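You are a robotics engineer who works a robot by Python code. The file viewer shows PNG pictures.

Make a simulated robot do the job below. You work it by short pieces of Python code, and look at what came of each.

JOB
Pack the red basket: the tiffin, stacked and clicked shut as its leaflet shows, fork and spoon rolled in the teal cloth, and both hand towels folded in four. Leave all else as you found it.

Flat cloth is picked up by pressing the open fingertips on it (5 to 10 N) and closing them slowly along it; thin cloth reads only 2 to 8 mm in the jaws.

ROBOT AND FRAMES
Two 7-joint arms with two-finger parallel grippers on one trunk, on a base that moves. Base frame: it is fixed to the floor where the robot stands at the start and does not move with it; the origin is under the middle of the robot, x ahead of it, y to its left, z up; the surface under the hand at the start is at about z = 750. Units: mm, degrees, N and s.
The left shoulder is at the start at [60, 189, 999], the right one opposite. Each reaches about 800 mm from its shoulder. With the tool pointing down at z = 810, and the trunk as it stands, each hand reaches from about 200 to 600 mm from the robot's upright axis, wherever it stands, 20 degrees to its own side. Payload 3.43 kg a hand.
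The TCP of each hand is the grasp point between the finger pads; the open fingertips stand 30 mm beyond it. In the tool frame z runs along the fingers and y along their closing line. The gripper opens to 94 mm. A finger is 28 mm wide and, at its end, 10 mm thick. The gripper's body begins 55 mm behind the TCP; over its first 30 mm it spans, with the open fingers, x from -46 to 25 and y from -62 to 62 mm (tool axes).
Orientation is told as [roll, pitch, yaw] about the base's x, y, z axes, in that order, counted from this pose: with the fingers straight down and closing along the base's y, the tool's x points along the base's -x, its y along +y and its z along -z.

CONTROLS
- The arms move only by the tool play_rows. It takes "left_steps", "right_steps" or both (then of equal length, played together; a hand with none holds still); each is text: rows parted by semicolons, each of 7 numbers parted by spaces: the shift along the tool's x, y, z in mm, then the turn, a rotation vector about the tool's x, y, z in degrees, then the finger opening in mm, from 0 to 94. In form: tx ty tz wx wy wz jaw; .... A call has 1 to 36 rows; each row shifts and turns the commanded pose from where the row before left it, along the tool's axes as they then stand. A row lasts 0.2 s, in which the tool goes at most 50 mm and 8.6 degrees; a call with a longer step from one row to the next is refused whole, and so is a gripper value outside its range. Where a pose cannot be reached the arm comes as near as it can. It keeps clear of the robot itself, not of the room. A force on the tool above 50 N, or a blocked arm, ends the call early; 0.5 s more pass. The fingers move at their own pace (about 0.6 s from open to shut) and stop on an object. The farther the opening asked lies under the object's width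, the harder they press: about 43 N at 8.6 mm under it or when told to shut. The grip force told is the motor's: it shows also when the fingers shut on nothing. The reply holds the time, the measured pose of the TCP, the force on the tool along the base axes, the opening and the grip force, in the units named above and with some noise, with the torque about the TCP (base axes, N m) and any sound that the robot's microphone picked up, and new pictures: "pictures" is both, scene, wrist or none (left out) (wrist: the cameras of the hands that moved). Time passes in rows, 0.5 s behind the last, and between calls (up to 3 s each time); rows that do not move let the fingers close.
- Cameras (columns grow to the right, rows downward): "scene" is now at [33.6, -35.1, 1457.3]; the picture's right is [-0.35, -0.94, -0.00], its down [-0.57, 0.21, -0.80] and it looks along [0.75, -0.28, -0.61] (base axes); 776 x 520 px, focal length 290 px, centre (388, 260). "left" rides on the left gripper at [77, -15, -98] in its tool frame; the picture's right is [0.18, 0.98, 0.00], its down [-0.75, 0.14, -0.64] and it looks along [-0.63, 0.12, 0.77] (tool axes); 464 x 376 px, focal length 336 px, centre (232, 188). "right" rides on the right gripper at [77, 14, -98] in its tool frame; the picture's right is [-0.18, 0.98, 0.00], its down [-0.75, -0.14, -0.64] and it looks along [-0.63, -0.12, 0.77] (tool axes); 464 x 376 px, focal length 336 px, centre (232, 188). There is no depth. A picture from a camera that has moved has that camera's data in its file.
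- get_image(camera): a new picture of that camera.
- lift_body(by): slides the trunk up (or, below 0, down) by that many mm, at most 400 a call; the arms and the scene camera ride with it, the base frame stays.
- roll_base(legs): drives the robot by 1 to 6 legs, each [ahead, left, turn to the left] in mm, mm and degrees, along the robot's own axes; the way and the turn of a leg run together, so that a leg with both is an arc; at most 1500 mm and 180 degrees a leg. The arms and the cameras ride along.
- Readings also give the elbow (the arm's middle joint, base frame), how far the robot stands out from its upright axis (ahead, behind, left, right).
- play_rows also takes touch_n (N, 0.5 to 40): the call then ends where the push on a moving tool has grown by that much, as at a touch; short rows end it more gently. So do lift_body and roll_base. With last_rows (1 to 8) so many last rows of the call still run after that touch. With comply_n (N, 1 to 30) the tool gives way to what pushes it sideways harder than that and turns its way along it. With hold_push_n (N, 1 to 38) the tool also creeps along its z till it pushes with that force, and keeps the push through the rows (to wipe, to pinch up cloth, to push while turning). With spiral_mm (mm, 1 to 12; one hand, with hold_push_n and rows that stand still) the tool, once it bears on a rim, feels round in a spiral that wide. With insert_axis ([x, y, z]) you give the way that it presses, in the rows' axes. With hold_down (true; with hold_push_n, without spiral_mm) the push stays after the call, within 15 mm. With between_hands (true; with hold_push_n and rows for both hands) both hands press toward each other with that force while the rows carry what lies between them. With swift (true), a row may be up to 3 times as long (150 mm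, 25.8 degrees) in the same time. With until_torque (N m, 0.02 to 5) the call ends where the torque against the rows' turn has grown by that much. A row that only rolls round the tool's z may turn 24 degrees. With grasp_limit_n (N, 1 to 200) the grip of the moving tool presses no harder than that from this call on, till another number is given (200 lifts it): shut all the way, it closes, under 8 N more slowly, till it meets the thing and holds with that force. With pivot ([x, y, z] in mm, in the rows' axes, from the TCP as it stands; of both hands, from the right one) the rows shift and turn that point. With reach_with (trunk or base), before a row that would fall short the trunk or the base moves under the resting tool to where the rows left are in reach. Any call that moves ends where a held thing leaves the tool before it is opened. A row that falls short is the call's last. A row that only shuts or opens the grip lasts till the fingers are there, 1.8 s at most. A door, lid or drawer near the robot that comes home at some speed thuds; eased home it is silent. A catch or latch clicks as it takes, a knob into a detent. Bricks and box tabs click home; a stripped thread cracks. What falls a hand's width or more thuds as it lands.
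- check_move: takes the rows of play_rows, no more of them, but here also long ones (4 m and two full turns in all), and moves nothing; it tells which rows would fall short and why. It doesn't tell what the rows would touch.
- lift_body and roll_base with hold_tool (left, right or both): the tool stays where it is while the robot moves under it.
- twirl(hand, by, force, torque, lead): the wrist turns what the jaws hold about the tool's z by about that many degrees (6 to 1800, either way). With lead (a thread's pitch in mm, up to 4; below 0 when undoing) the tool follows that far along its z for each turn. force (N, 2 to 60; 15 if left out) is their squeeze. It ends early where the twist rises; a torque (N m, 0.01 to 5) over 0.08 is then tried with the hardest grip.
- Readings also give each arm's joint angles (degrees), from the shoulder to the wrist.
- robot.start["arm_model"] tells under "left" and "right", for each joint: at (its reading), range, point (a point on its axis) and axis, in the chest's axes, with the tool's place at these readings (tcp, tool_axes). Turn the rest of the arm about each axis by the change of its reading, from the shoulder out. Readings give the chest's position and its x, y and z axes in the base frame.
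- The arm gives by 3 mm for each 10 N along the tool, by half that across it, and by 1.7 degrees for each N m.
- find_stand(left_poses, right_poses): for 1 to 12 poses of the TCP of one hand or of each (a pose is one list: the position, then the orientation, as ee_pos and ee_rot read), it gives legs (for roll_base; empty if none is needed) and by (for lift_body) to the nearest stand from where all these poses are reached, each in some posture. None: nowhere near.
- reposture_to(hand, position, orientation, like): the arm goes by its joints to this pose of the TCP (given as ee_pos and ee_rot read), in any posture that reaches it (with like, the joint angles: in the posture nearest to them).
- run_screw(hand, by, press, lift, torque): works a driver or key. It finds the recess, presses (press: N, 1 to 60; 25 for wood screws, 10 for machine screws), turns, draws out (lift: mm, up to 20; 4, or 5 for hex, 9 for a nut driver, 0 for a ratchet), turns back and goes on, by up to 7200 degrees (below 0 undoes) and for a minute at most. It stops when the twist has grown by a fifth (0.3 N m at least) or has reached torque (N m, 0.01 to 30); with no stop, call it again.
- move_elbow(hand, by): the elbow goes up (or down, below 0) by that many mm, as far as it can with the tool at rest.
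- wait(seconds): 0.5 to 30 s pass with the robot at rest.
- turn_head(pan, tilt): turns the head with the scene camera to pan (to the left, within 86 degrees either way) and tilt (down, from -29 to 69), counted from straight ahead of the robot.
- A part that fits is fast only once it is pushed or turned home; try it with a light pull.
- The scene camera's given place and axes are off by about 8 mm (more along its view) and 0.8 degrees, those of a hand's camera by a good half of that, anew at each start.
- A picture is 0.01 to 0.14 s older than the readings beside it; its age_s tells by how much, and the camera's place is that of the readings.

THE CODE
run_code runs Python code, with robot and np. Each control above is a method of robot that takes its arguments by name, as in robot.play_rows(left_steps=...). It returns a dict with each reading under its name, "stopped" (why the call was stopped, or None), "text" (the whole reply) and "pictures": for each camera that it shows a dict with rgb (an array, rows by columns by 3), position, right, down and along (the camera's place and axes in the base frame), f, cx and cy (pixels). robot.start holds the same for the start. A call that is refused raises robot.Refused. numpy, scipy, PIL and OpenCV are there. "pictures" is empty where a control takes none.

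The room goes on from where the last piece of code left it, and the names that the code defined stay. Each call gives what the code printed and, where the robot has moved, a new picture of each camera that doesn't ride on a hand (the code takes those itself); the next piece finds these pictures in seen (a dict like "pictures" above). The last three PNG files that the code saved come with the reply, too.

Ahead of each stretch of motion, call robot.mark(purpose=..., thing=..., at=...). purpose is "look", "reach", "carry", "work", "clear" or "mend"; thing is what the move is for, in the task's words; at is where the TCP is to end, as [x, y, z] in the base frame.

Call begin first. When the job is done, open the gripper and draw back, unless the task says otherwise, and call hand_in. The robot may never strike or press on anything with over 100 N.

Request:
begin()

```text
The code runs in /workdir/runs/start0.
time: 0.0
left_ee_pos: [407.7, 275.5, 918.8]
left_ee_rot: [-0.1, -0.5, -0.1]
left_ft_force: [0.0, 0.0, 0.0]
left_ft_torque: [0.0, 0.0, 0.0]
left_finger_gap: 94.1
left_gripper_force: 0.0
left_joint angles: [14.2, 18.4, 1.7, 113.8, 0.3, 45.6, -14.5]
left_elbow: [192.9, 223.0, 1287.0]
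right_ee_pos: [175.7, -527.3, 867.0]
right_ee_rot: [0.2, -0.2, 0.3]
right_ft_force: [0.0, 0.0, 0.0]
right_ft_torque: [0.0, 0.0, 0.0]
right_finger_gap: 94.1
right_gripper_force: 0.1
right_joint angles: [71.3, 18.7, 13.2, 110.4, 0.4, 37.7, -72.0]
right_elbow: [112.9, -344.9, 1265.8]
trunk travel left (down, up): [-571.0, 419.0]
robot x, y, heading: [-3.2, -0.6, 0.3]
stands out: [460.0, 230.0, 340.0, 590.0]
chest position: [1.0, -0.6, 998.7]
chest axes: [[1.0, 0.0, -0.0008], [0.0, 1.0, 0.0007], [0.0008, -0.0007, 1.0]]
head pan, tilt: [-20.3, 37.2]
at 0 s; pictures: scene
```

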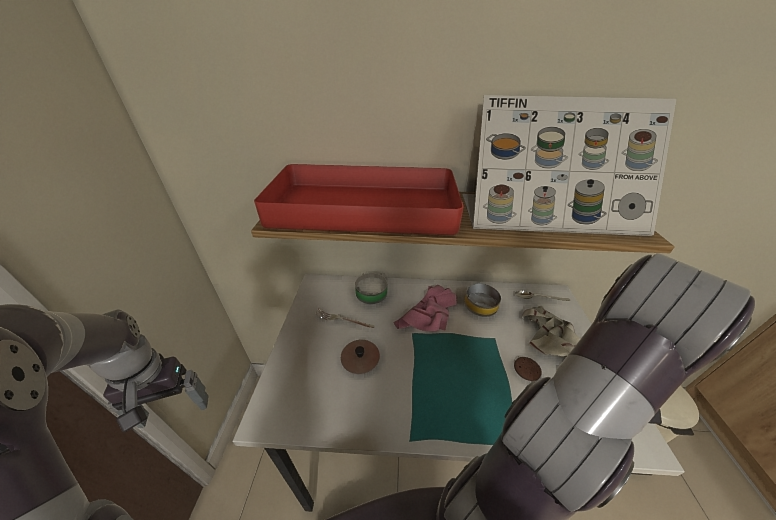

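```python
from PIL import Image
import json
s=robot.start
print({k:v for k,v in s.items() if k not in('pictures','text')})
p=robot.get_image(camera='scene')
print(p.keys())
pp=p['pictures']['scene']
print({k:v for k,v in pp.items() if k!='rgb'})
def crop(p,box,sc,name):
    im=Image.fromarray(p['rgb'] if isinstance(p,dict) else p).crop(box)
    im=im.resize((int(im.width*sc),int(im.height*sc)),Image.LANCZOS); im.save(name)
crop(pp,(465,85,685,245),6,'a.png')
crop(pp,(290,255,620,455),4,'b.png')
```

```text
{'stopped': None, 'time': 0.0, 'left_ee_pos': [407.7, 275.5, 918.8], 'left_ee_rot': [-0.1, -0.5, -0.1], 'left_ft_force': [0.0, 0.0, 0.0], 'left_ft_torque': [0.0, 0.0, 0.0], 'left_finger_gap': 94.1, 'left_gripper_force': 0.0, 'left_joint angles': [14.2, 18.4, 1.7, 113.8, 0.3, 45.6, -14.5], 'left_elbow': [192.9, 223.0, 1287.0], 'right_ee_pos': [175.7, -527.3, 867.0], 'right_ee_rot': [0.2, -0.2, 0.3], 'right_ft_force': [0.0, 0.0, 0.0], 'right_ft_torque': [0.0, 0.0, 0.0], 'right_finger_gap': 94.1, 'right_gripper_force': 0.1, 'right_joint angles': [71.3, 18.7, 13.2, 110.4, 0.4, 37.7, -72.0], 'right_elbow': [112.9, -344.9, 1265.8], 'trunk travel left (down, up)': [-571.0, 419.0], 'robot x, y, heading': [-3.2, -0.6, 0.3], 'stands out': [460.0, 230.0, 340.0, 590.0], 'chest position': [1.0, -0.6, 998.7], 'chest axes': [[1.0, 0.0, -0.0008], [0.0, 1.0, 0.0007], [0.0008, -0.0007, 1.0]], 'head pan, tilt': [-20.3, 37.2], 'arm_model': {'left': {'at': [14.22, 18.41, 1.73, 113.79, 0.31, 45.61, -14.5], 'range': [[-129.0, 129.0], [-18.0, 155.0], [-26.0, 95.0], [2.0, 147.0], [-164.0, 164.0], [-115.0, 55.0], [-172.0, 172.0]], 'point': [[59.3, 189.5, -99.7], [59.2, 189.5, 0.3], [107.7, 202.0, 151.0], [192.2, 223.5, 288.1], [275.9, 244.7, 253.1], [404.4, 277.1, 125.6], [405.1, 276.9, 55.6]],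 'axis': [[-0.0008, 0.0007, 1.0], [-0.2456, 0.9694, -0.0009], [-0.2456, 0.9694, -0.0009], [-0.2456, 0.9694, -0.0009], [-0.6987, -0.1764, 0.6933], [-0.2492, 0.9684, -0.0048], [-0.0096, 0.0025, 1.0]], 'slides': [False, False, False, False, False, False, False], 'tcp': [406.4, 276.6, -79.4], 'tool_axes': [[-1.0, 0.0011, -0.0096], [0.0012, 1.0, -0.0025], [0.0096, -0.0025, -1.0]]}, 'right': {'at': [71.35, 18.72, 13.24, 110.38, 0.45, 37.72, -72.02], 'range': [[-129.0, 129.0], [-18.0, 155.0], [-26.0, 95.0], [2.0, 147.0], [-164.0, 164.0], [-115.0, 55.0], [-172.0, 172.0]], 'point': [[59.3, -188.2, -99.4], [59.2, -188.1, 0.6], [75.4, -236.3, 151.0], [111.6, -343.7, 267.4], [137.3, -419.9, 220.2], [173.4, -526.4, 74.6], [173.7, -526.3, 4.6]], 'axis': [[0.0008, -0.0007, -1.0], [0.9475, 0.3198, 0.0005], [0.9475, 0.3198, 0.0005], [0.9475, 0.3198, 0.0005], [0.196, -0.5794, -0.7912], [0.9494, 0.3139, 0.0053], [0.0049, 0.0019, -1.0]], 'slides': [False, False, False, False, False, False, False], 'tcp': [174.4, -526.0, -130.4], 'tool_axes': [[-1.0, -0.0055, -0.0049], [-0.0055, 1.0, 0.0019], [0.0049, 0.0019, -1.0]]}}}
dict_keys(['stopped', 'text', 'taken', 'pictures'])
{'position': array([  33.6,  -35.1, 1457.3]), 'right': array([-3.461e-01, -9.382e-01, -4.000e-04]), 'down': array([-0.5676,  0.2098, -0.7961]), 'along': array([ 0.747 , -0.2753, -0.6052]), 'f': 290.4, 'cx': 388.0, 'cy': 260.0, 'age_s': 0.09}
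at 0 s; pictures: a.png, b.png
```

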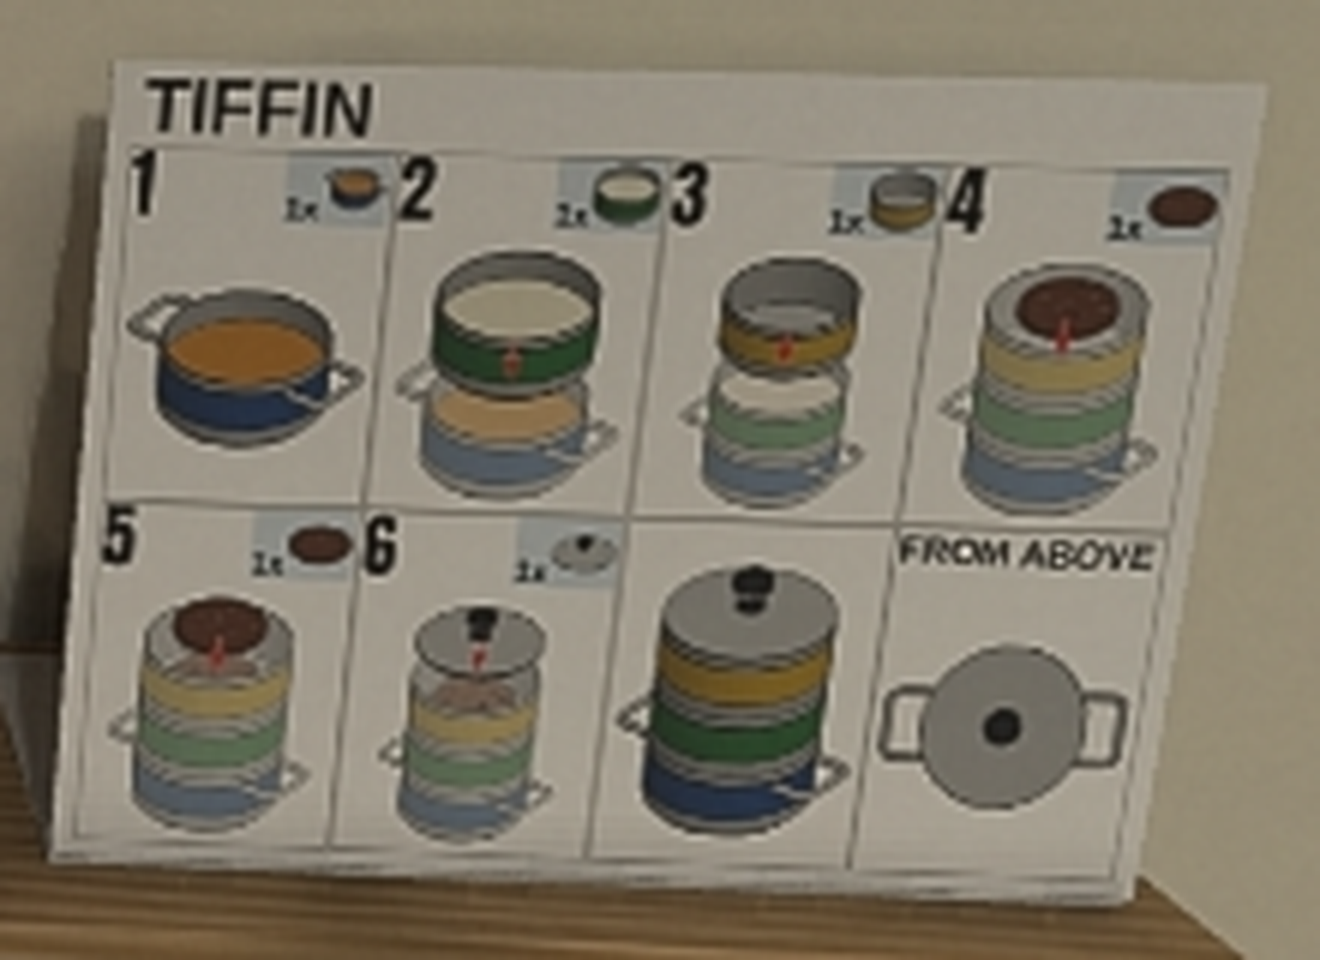

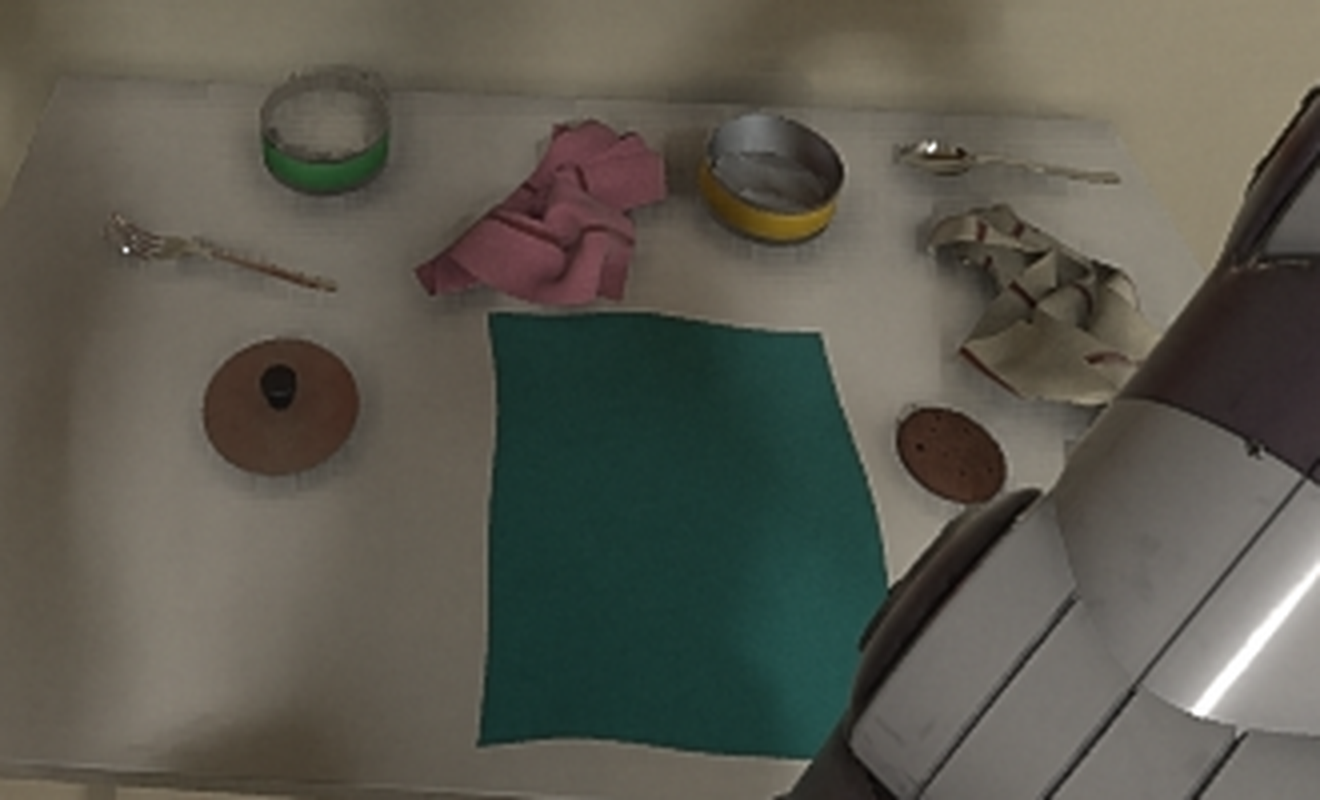

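```python
import cv2
from scipy.spatial.transform import Rotation as Rot
np.set_printoptions(precision=1,suppress=True,linewidth=160)
def ray(p,u,v):
    d=np.array(p['along'])+(u-p['cx'])/p['f']*np.array(p['right'])+(v-p['cy'])/p['f']*np.array(p['down'])
    return np.array(p['position'],float),d/np.linalg.norm(d)
def onz(p,u,v,z=750):
    o,d=ray(p,u,v); return o+d*(z-o[2])/d[2]
def proj(p,X):
    X=np.asarray(X,float)-np.array(p['position'])
    z=X@np.array(p['along'])
    return np.stack([p['cx']+p['f']*(X@np.array(p['right']))/z,p['cy']+p['f']*(X@np.array(p['down']))/z],-1)
def pic(c): return robot.get_image(camera=c)['pictures'][c]
def save(p,name,sc=2):
    crop(p,(0,0,p['rgb'].shape[1],p['rgb'].shape[0]),sc,name)
S0=pp
L0=pic('left');R0=pic('right')
save(L0,'a.png');save(R0,'b.png')
for n,uv in dict(tFL=(234,442),tBL=(304,275),tBR=(568,286),tFR=(683,472),green=(371,297),yellow=(483,307),lid=(360,357),forkh=(318,314),forke=(374,327),spoonh=(514,293),spoone=(570,300),cookie=(528,369),c1=(412,333),c2=(495,338),c3=(410,441),pink=(428,312),beige=(550,332)).items():
    print(n,onz(S0,*uv))
```

```text
tFL [401.9 191.5 750. ]
tBL [928.7 -27.5 750. ]
tBR [ 537. -911.  750.]
tFR [  22.3 -675.9  750. ]
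green [ 729.2 -228.9  750. ]
yellow [ 555.7 -563.3  750. ]
lid [ 513.3 -128.3  750. ]
forkh [714.4 -44.6 750. ]
forke [ 600.9 -198.   750. ]
spoonh [ 574.7 -704.5  750. ]
spoone [ 480.6 -860.4  750. ]
cookie [ 320.8 -542.7  750. ]
c1 [ 539.2 -298.7  750. ]
c2 [ 436.8 -522.6  750. ]
c3 [ 269.3 -173.6  750. ]
pink [ 598.9 -382.2  750. ]
beige [ 397.6 -692.9  750. ]
at 0 s; pictures: a.png, b.png
```

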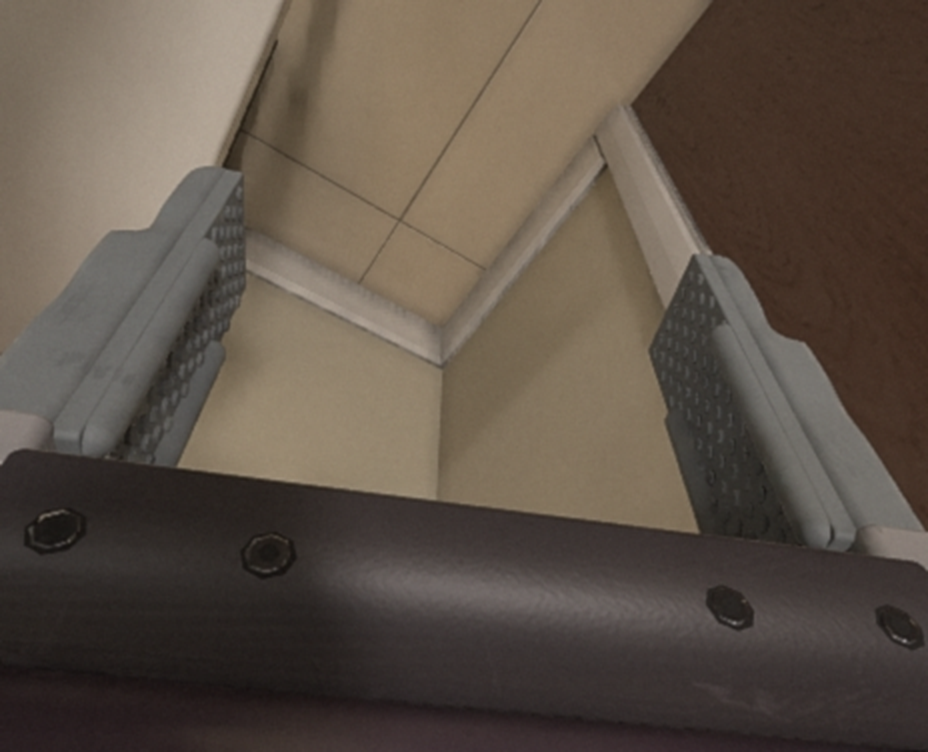

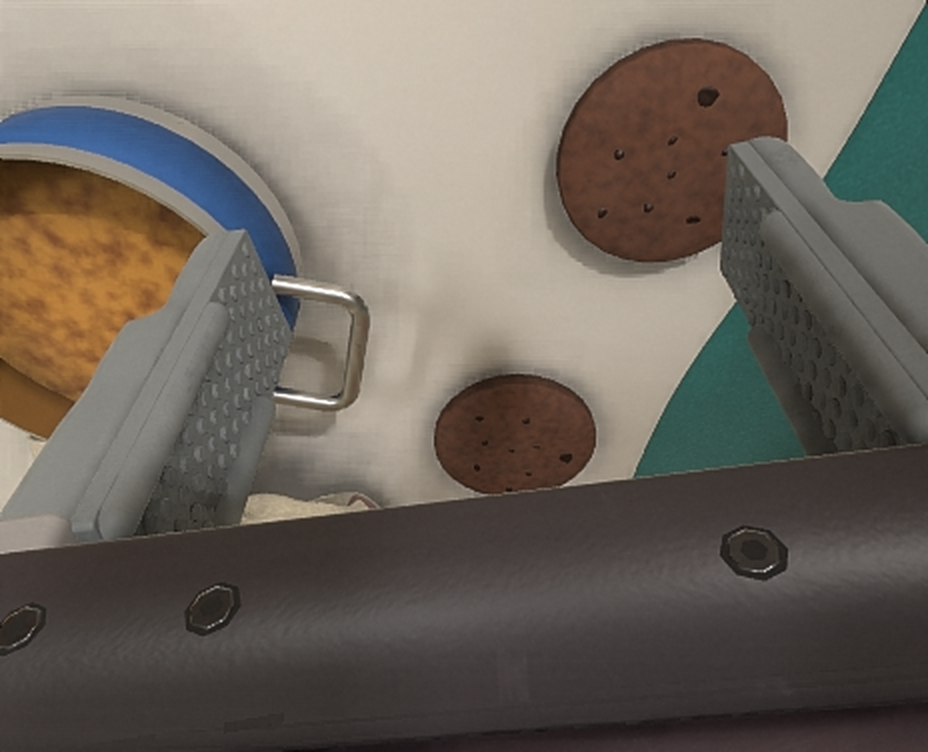

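```python
crop(S0,(600,330,776,520),5,'a.png')
crop(S0,(235,140,500,260),5,'b.png')
TH=np.radians(-23.6)
U=np.array([np.cos(TH),np.sin(TH),0]);V=np.array([-np.sin(TH),np.cos(TH),0]);Z=np.array([0,0,1.])
def T(X): X=np.asarray(X,float); return np.stack([X@U,X@V,X[...,2]],-1)
def B(u,v=None,z=None):
    if v is None: u,v,z=u
    return u*U+v*V+z*Z
for n,uv in dict(ck1=(336,75),ck2=(257,217),blue=(20,140)).items(): print(n,T(onz(R0,*uv,756)))
for n,uv in dict(corner=(249,364),sk1=(216,468),leg=(310,510)).items():
    print(n,[T(onz(S0,*uv,z)) for z in (0,100)])
print('wall corner from left cam',T(onz(L0,221,162,0)),T(onz(L0,221,182,90)))
for z in (950,1000,1050,1100):
    print(z,[T(onz(S0,*uv,z)) for uv in [(253,231),(673,245),(262,228),(458,235)]])
```

```text
ck1 [ 360.2 -346.4  756. ]
ck2 [ 494.3 -360.   756. ]
blue [ 457.5 -549.5  756. ]
corner [array([946. , 819.7,   0. ]), array([884.1, 762.2, 100. ])]
sk1 [array([450.9, 741.5,   0. ]), array([423. , 689.3, 100. ])]
leg [array([337.3, 302.9,   0. ]), array([317.2, 280.8, 100. ])]
wall corner from left cam [831.8 751.3  -0. ] [849.4 765.6  90. ]
950 [array([844. , 477.8, 950. ]), array([ 838.7, -855.5,  950. ]), array([864.6, 455.7, 950. ]), array([ 858.4, -199.1,  950. ])]
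1000 [array([ 765.3,  428.9, 1000. ]), array([ 760.4, -773.1, 1000. ]), array([ 783.8,  409. , 1000. ]), array([ 778.2, -181.3, 1000. ])]
1050 [array([ 686.5,  379.9, 1050. ]), array([ 682.2, -690.6, 1050. ]), array([ 703. ,  362.2, 1050. ]), array([ 698.1, -163.5, 1050. ])]
1100 [array([ 607.7,  331. , 1100. ]), array([ 604. , -608.1, 1100. ]), array([ 622.2,  315.4, 1100. ]), array([ 617.9, -145.7, 1100. ])]
at 0 s; pictures: a.png, b.png
```

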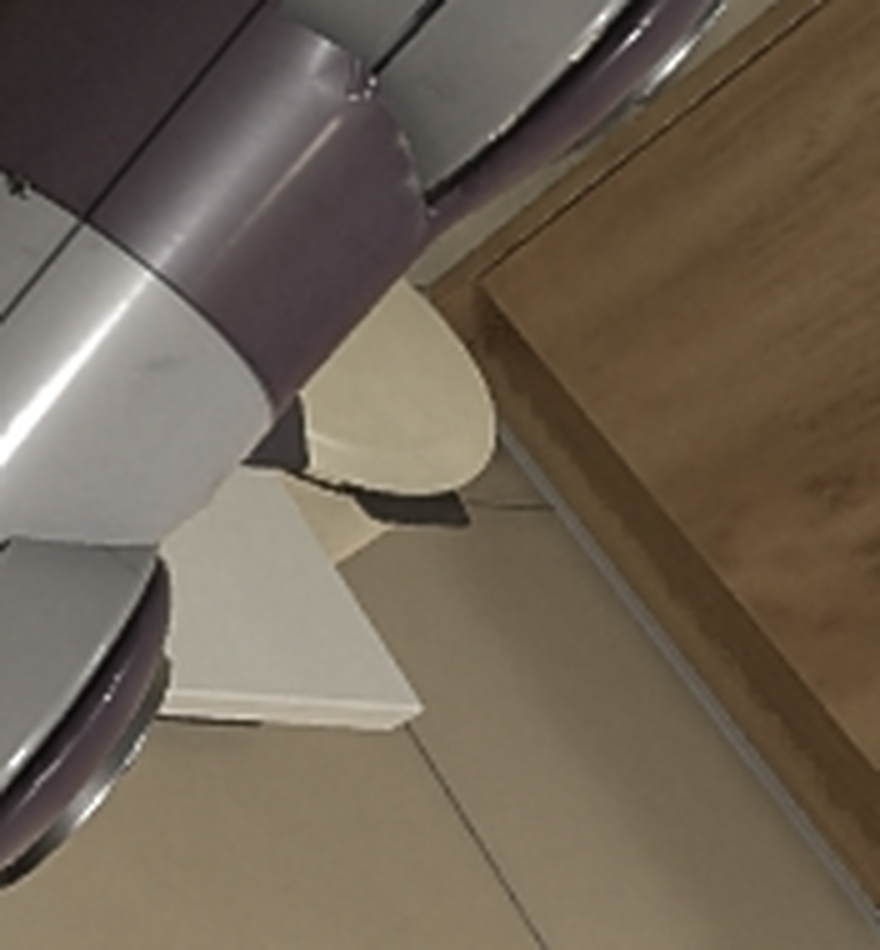

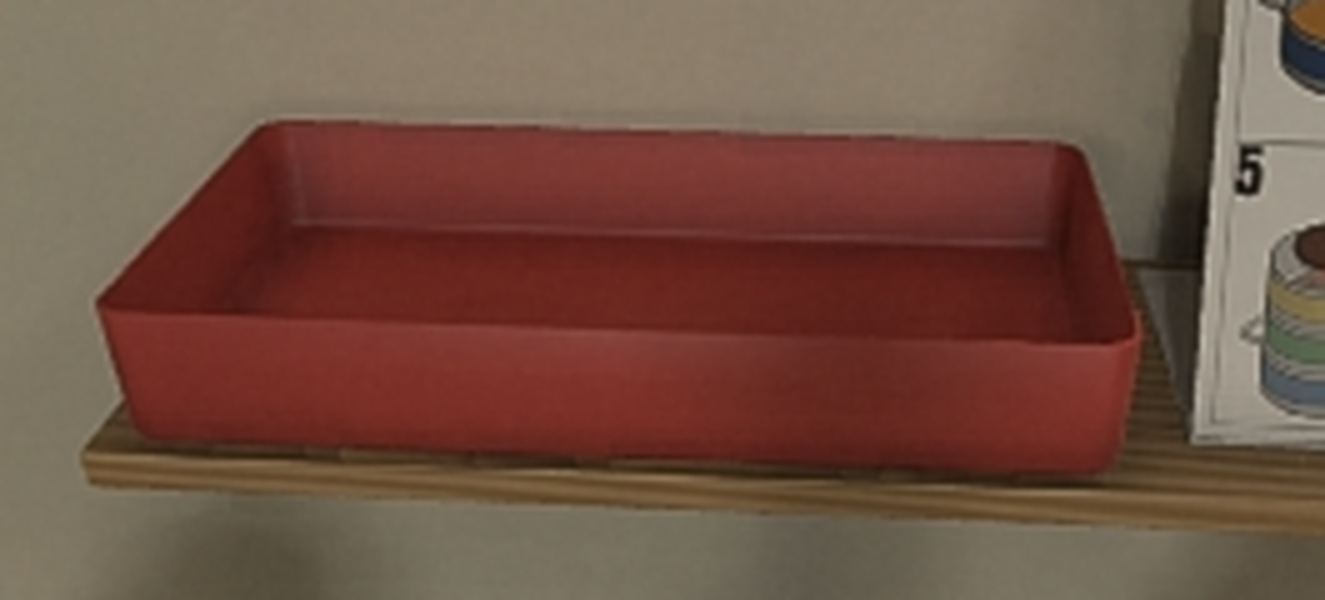

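```python
def onu(p,u,v,uu):
    o,d=ray(p,u,v); return o+d*(uu-o@U)/(d@U)
for uu in (860,880): print('shelf back',T(onu(S0,466,193,uu)))
for uv in [(700,415),(776,515),(690,410),(680,395)]: print(uv,T(onz(S0,*uv,0)),T(onz(S0,*uv,400)))
AM=robot.start['arm_model']
def fk(hand,q):
    m=AM[hand];P=[np.array(a,float) for a in m['point']]+[np.array(m['tcp'],float)]
    A=[np.array(a,float) for a in m['axis']];Rt=np.array(m['tool_axes'],float).T
    for i in range(7):
        R=Rot.from_rotvec(A[i]/np.linalg.norm(A[i])*np.radians(q[i]-m['at'][i])).as_matrix()
        for j in range(i+1,8): P[j]=P[i]+R@(P[j]-P[i])
        for j in range(i+1,7): A[j]=R@A[j]
        Rt=R@Rt
    return np.array(P),Rt
for h in('left','right'):
    P,Rt=fk(h,[0]*7);print(h,P,Rt)
print(robot.find_stand(left_poses=[list(B(745,135,810))+[0,-35,-23.6],list(B(440,-468,860))+[0,-35,-60]]))
```

```text
shelf back [ 860.  -201.8 1095.4]
shelf back [ 880.  -206.2 1086.6]
(700, 415) [  801.5 -1495.7     0. ] [  593.8 -1090.3   400. ]
(776, 515) [  427.2 -1490.5     0. ] [  322.3 -1086.5   400. ]
(690, 410) [  823.8 -1465.4     0. ] [  610.  -1068.3   400. ]
(680, 395) [  900.2 -1472.4     0. ] [  665.4 -1073.4   400. ]
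left [[ 59.3 189.5 -99.7]
 [ 59.2 189.5   0.3]
 [ 59.1 189.7 159.1]
 [ 93.7 189.8 317.9]
 [ 59.  189.9 404.3]
 [ 58.8 190.  588.2]
 [ 58.8 190.  658.2]
 [ 58.6 190.1 793.2]] [[ 1.  0. -0.]
 [-0.  1.  0.]
 [ 0. -0.  1.]]
right [[  59.3 -188.2  -99.4]
 [  59.2 -188.1    0.6]
 [  59.1 -188.   159.4]
 [  93.7 -187.9  318.1]
 [  58.8 -187.9  404.6]
 [  58.8 -187.7  588.6]
 [  58.7 -187.7  658.6]
 [  58.6 -187.5  793.6]] [[ 1. -0. -0.]
 [-0.  1.  0.]
 [ 0. -0.  1.]]
{'stopped': None, 'text': 'legs: [[75.0, -225.0, 0.0], [0.0, 0.0, -30.0]]\nby: 0.0', 'legs': [[75.0, -225.0, 0.0], [0.0, 0.0, -30.0]], 'by': 0.0, 'pictures': {}}
at 0 s; pictures: scene
```

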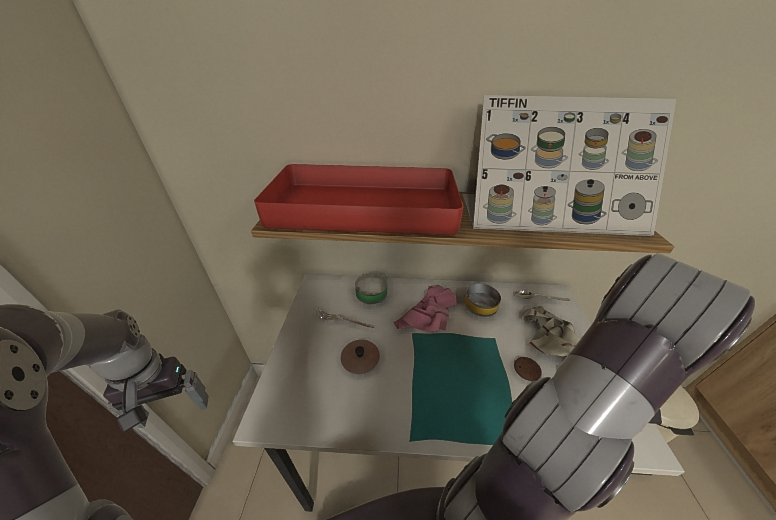

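```python
LAST=dict(robot.start)
def upd(r):
    global LAST
    LAST.update({k:v for k,v in r.items() if k not in('pictures',)})
    return r
def drive(u,v,hd=-23.6,**kw):
    x,y,h=LAST['robot x, y, heading']
    g=B(u,v,0)[:2]-np.array([x,y]); h0=np.radians(h)
    g=np.array([[np.cos(h0),np.sin(h0)],[-np.sin(h0),np.cos(h0)]])@g
    t=np.radians(hd-h)
    if abs(t)>1e-3:
        M=np.array([[np.sin(t)/t,-(1-np.cos(t))/t],[(1-np.cos(t))/t,np.sin(t)/t]]); g=np.linalg.solve(M,g)
    r=upd(robot.roll_base(legs=[[float(g[0]),float(g[1]),float(hd-h)]],**kw))
    x,y,h=r['robot x, y, heading']; print('base',T([x,y,0]),h,r['stopped'])
    return r
robot.mark(purpose='reach',thing='tiffin tiers',at=B(460,27,919).tolist())
r=drive(50,-250); print(r['text'])
```

```text
base [  49.9 -247.1    0. ] -23.5 None
time: 2.2
left_ee_pos: [431.8, -158.3, 918.9]
left_ee_rot: [0.0, -0.4, -23.6]
left_ft_force: [-0.2, 0.0, 0.2]
left_ft_torque: [-0.01, -0.03, 0.0]
left_finger_gap: 94.1
left_gripper_force: 0.1
left_joint angles: [14.1, 18.4, 1.7, 113.8, 0.2, 45.6, -14.3]
left_elbow: [215.0, -119.9, 1287.0]
right_ee_pos: [-101.5, -801.2, 866.7]
right_ee_rot: [0.3, -0.2, -23.3]
right_ft_force: [-0.2, 0.1, 0.3]
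right_ft_torque: [-0.03, -0.03, 0.0]
right_finger_gap: 94.1
right_gripper_force: 0.2
right_joint angles: [71.4, 18.8, 13.2, 110.3, 0.4, 37.8, -72.0]
right_elbow: [-85.8, -607.9, 1266.1]
trunk travel left (down, up): [-571.0, 419.0]
robot x, y, heading: [-53.2, -246.4, -23.5]
stands out: [460.0, 260.0, 340.0, 590.0]
chest position: [-51.4, -248.4, 998.7]
chest axes: [[0.9166, -0.3998, -0.0007], [0.3998, 0.9166, 0.0014], [0.0001, -0.0016, 1.0]]
head pan, tilt: [-20.3, 37.2]
at 2 s; pictures: scene
```

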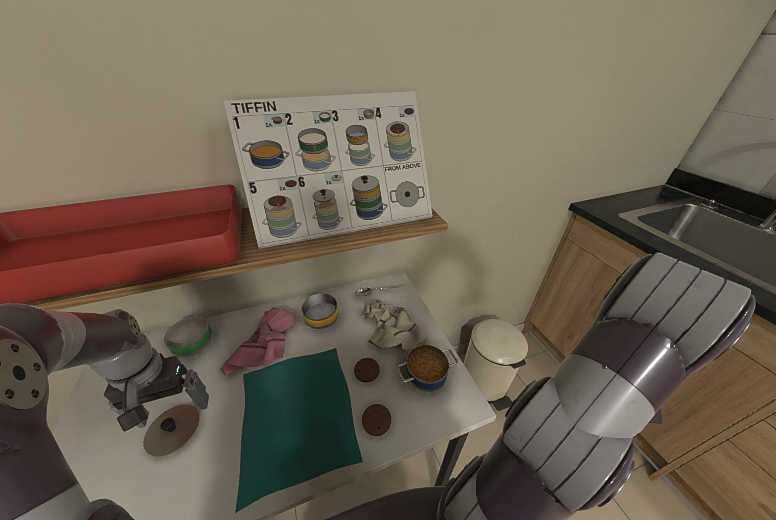

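```python
S1=seen['scene']
robot.mark(purpose='look',thing='table',at=LAST['left_ee_pos'])
r=upd(robot.turn_head(pan=0,tilt=48));S2=r['pictures']['scene']
crop(S1,(215,85,445,255),5.5,'a.png')
crop(S2,(150,140,620,460),3,'b.png')
L1=pic('left');save(L1,'c.png')
def tri(*obs):
    A=np.zeros((3,3));b=np.zeros(3);rs=[]
    for p,u,v in obs:
        o,d=ray(p,u,v);M=np.eye(3)-np.outer(d,d);A+=M;b+=M@o;rs.append((M,o))
    X=np.linalg.solve(A,b)
    return X,[round(float(np.linalg.norm(M@(X-o))),1) for M,o in rs]
for n,a,b in [('shelfFR',(673,245),(448,223)),('tableFR',(683,472),(496,416)),('tableBR',(568,286),(403,271)),('c1',(412.3,333),(244,377)),('c2',(495,338),(335.5,348.5)),('c3',(409.7,441),(235,512)),('ck',(528,369),(367,370)),('knob',(359.7,350),(167,424))]:
    X,e=tri((S0,*a),(S1,*b));print(n,T(X),e)
```

```text
shelfFR [ 656.6 -662.  1069.2] [2.4, 2.4]
tableFR [ 316.2 -663.4  686.9] [3.1, 3.1]
tableBR [ 894.3 -644.7  724. ] [5.1, 5.1]
c1 [642.1 -61.  712.6] [1.3, 1.3]
c2 [ 641.  -318.9  713.9] [2.1, 2.1]
c3 [334.1 -52.  711.2] [2.8, 2.8]
ck [ 538.5 -387.1  714. ] [3.0, 3.0]
knob [548.7  92.7 746.6] [1.4, 1.4]
at 3 s; pictures: scene, a.png, b.png, c.png
```

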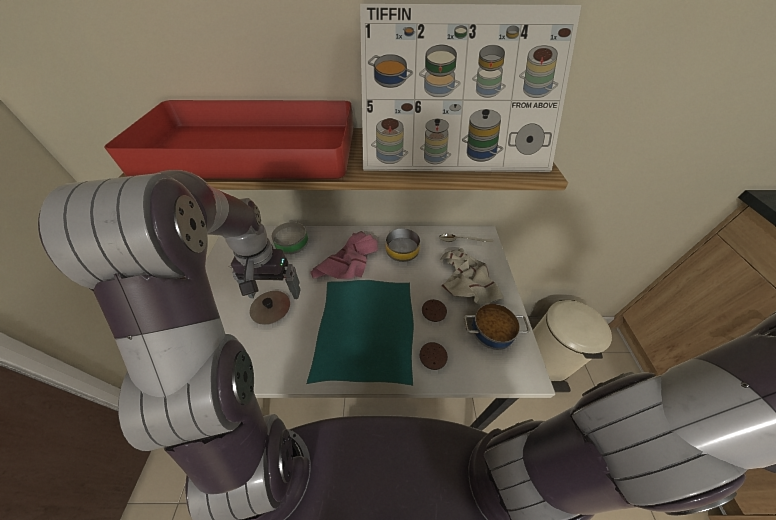

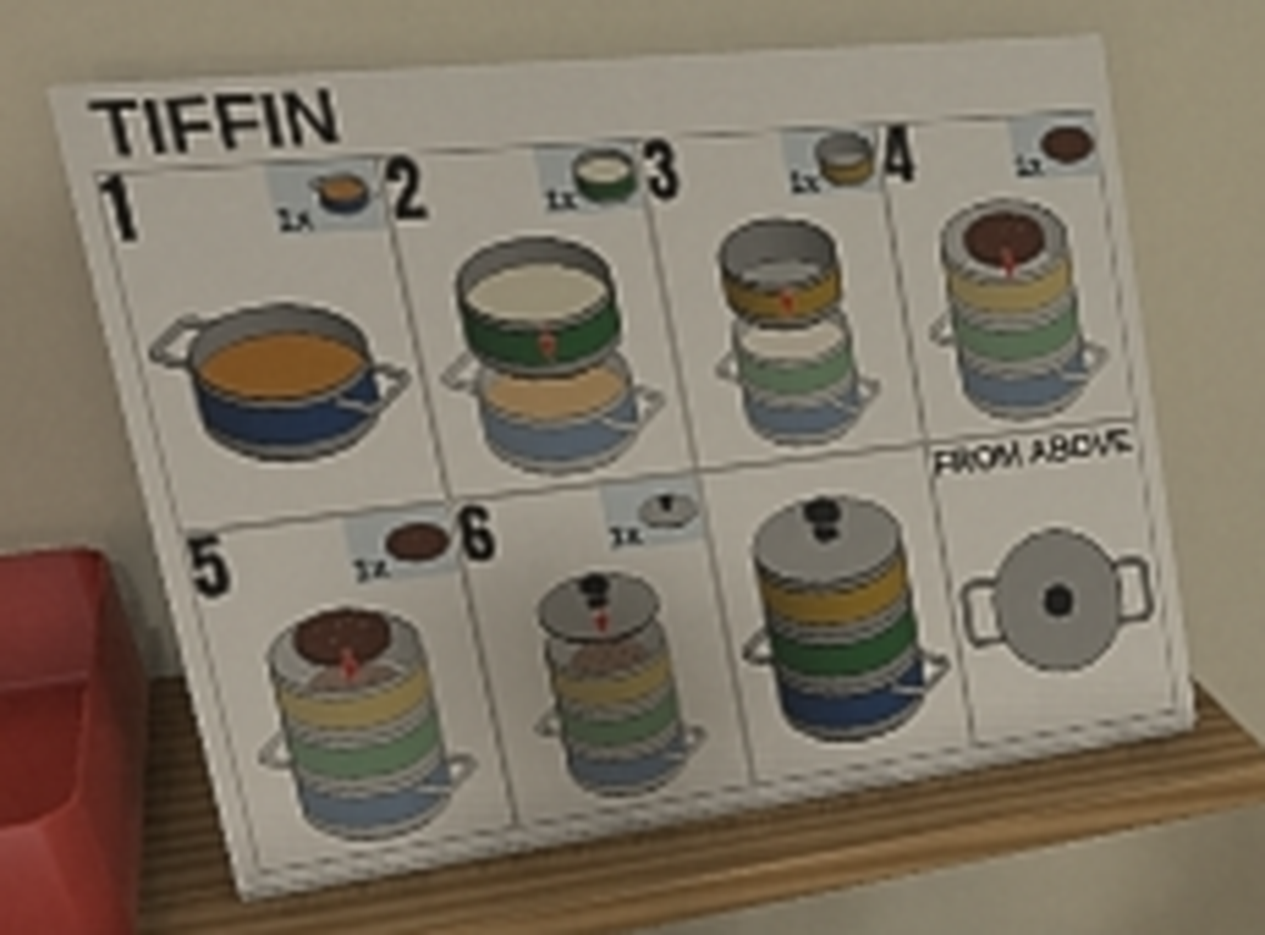

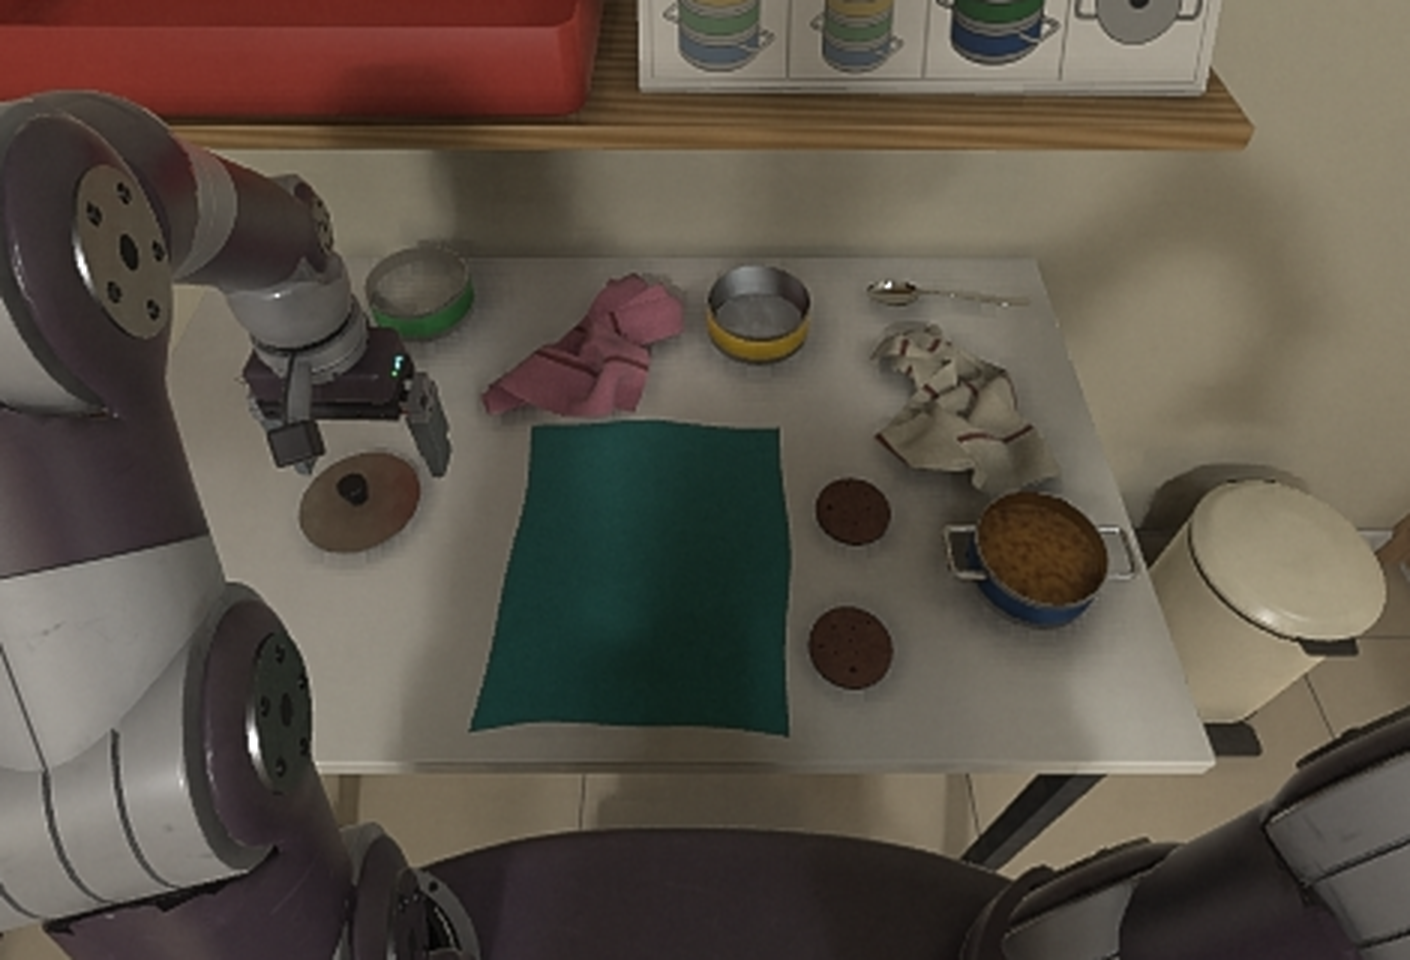

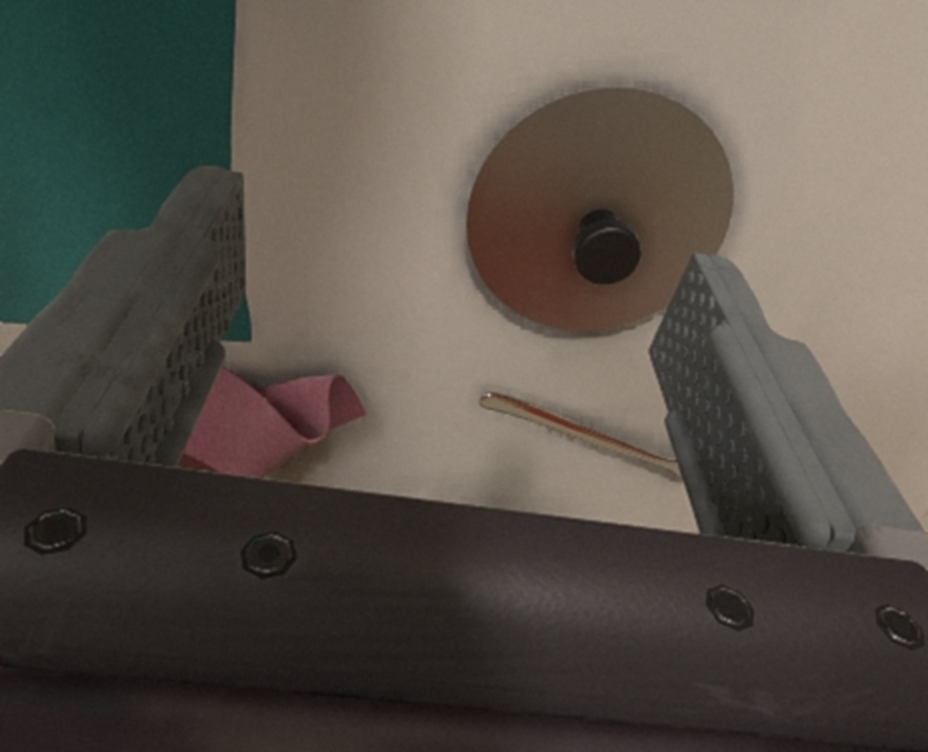

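```python
from PIL import ImageDraw
def avgpic(c,n=4):
    ps=[pic(c) for i in range(n)];p=dict(ps[0]);p['rgb']=np.mean([q['rgb'] for q in ps],0).astype(np.uint8);return p
def zoom(p,box,sc,name,step=10,pts=None,lines=None,gain=1.0):
    a=np.clip(p['rgb'].astype(float)*gain,0,255).astype(np.uint8)
    im=Image.fromarray(a).crop(box);im=im.resize((int(im.width*sc),int(im.height*sc)),Image.BICUBIC)
    d=ImageDraw.Draw(im)
    f=lambda q:((q[0]-box[0])*sc,(q[1]-box[1])*sc)
    if step:
        for x in range(-(-box[0]//step)*step,box[2],step):
            X=(x-box[0])*sc;d.line([(X,0),(X,8)],fill=(255,255,0));d.text((X+2,8),str(x),fill=(255,255,0))
        for y in range(-(-box[1]//step)*step,box[3],step):
            Y=(y-box[1])*sc;d.line([(0,Y),(8,Y)],fill=(255,255,0));d.text((10,Y-5),str(y),fill=(255,255,0))
    for q in (pts if pts is not None else []):
        X,Y=f(q);d.ellipse([X-2,Y-2,X+2,Y+2],fill=(255,0,255))
    for l in (lines or []): d.line([f(q) for q in l],fill=(0,255,255),width=1)
    if name: im.save(name)
    return im
def patches(p,pts,name,r=10,sc=10,cols=6):
    ims=[]
    for n,(x,y) in pts.items():
        x0,y0=int(x)-r,int(y)-r
        im=zoom(p,(x0,y0,x0+2*r,y0+2*r),sc,None,step=5,pts=[(x,y)],gain=1.4);ImageDraw.Draw(im).text((30,2*r*sc-14),n,fill=(0,255,255));ims.append(im)
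    w=ims[0].width+4;out=Image.new('RGB',(w*cols,w*((len(ims)+cols-1)//cols)))
    for i,im in enumerate(ims): out.paste(im,((i%cols)*w,(i//cols)*w))
    out.save(name)
O0=dict(c1=(412.3,333),c2=(495,338),c3=(409.7,441),ck2=(528,369),knob=(359.7,350),tFR=(684,471.5),tBR=(568,285.5),sFR=(673,245),lTL=(483.5,95),lTR=(676,99),lBL=(473,228),lBR=(654,235),pinkc=(393.7,322.5),beigec=(530,342.5))
O1=dict(c1=(244,377),c2=(335.5,348.5),c3=(235,512),c4=(362,462),ck2=(367,370),ck1=(376,419),knob=(167,424),tFR=(496,416),tBR=(403,271),sFR=(448,223),lTL=(224,100.5),lTR=(415,91),lBL=(259,247.5),lBR=(432,216),pinkc=(220,369),beigec=(369,341))
O2=dict(c1=(327.3,282.3),c2=(409.7,282.7),c3=(306.7,383.3),c4=(413,385.3),ck2=(434.3,310.3),ck1=(433.7,355.7),knob=(267.3,302),tFR=(555,393.7),tBR=(495.5,226.3),sFR=(567.5,181.7),lTL=(360,4),lTR=(580,6),lBL=(363.3,170),lBR=(552,171),pinkc=(311,272),beigec=(442,285.5))
patches(S0,O0,'a.png');patches(S1,O1,'b.png');patches(S2,O2,'c.png')
```

```text
at 3 s; pictures: a.png, b.png, c.png
```

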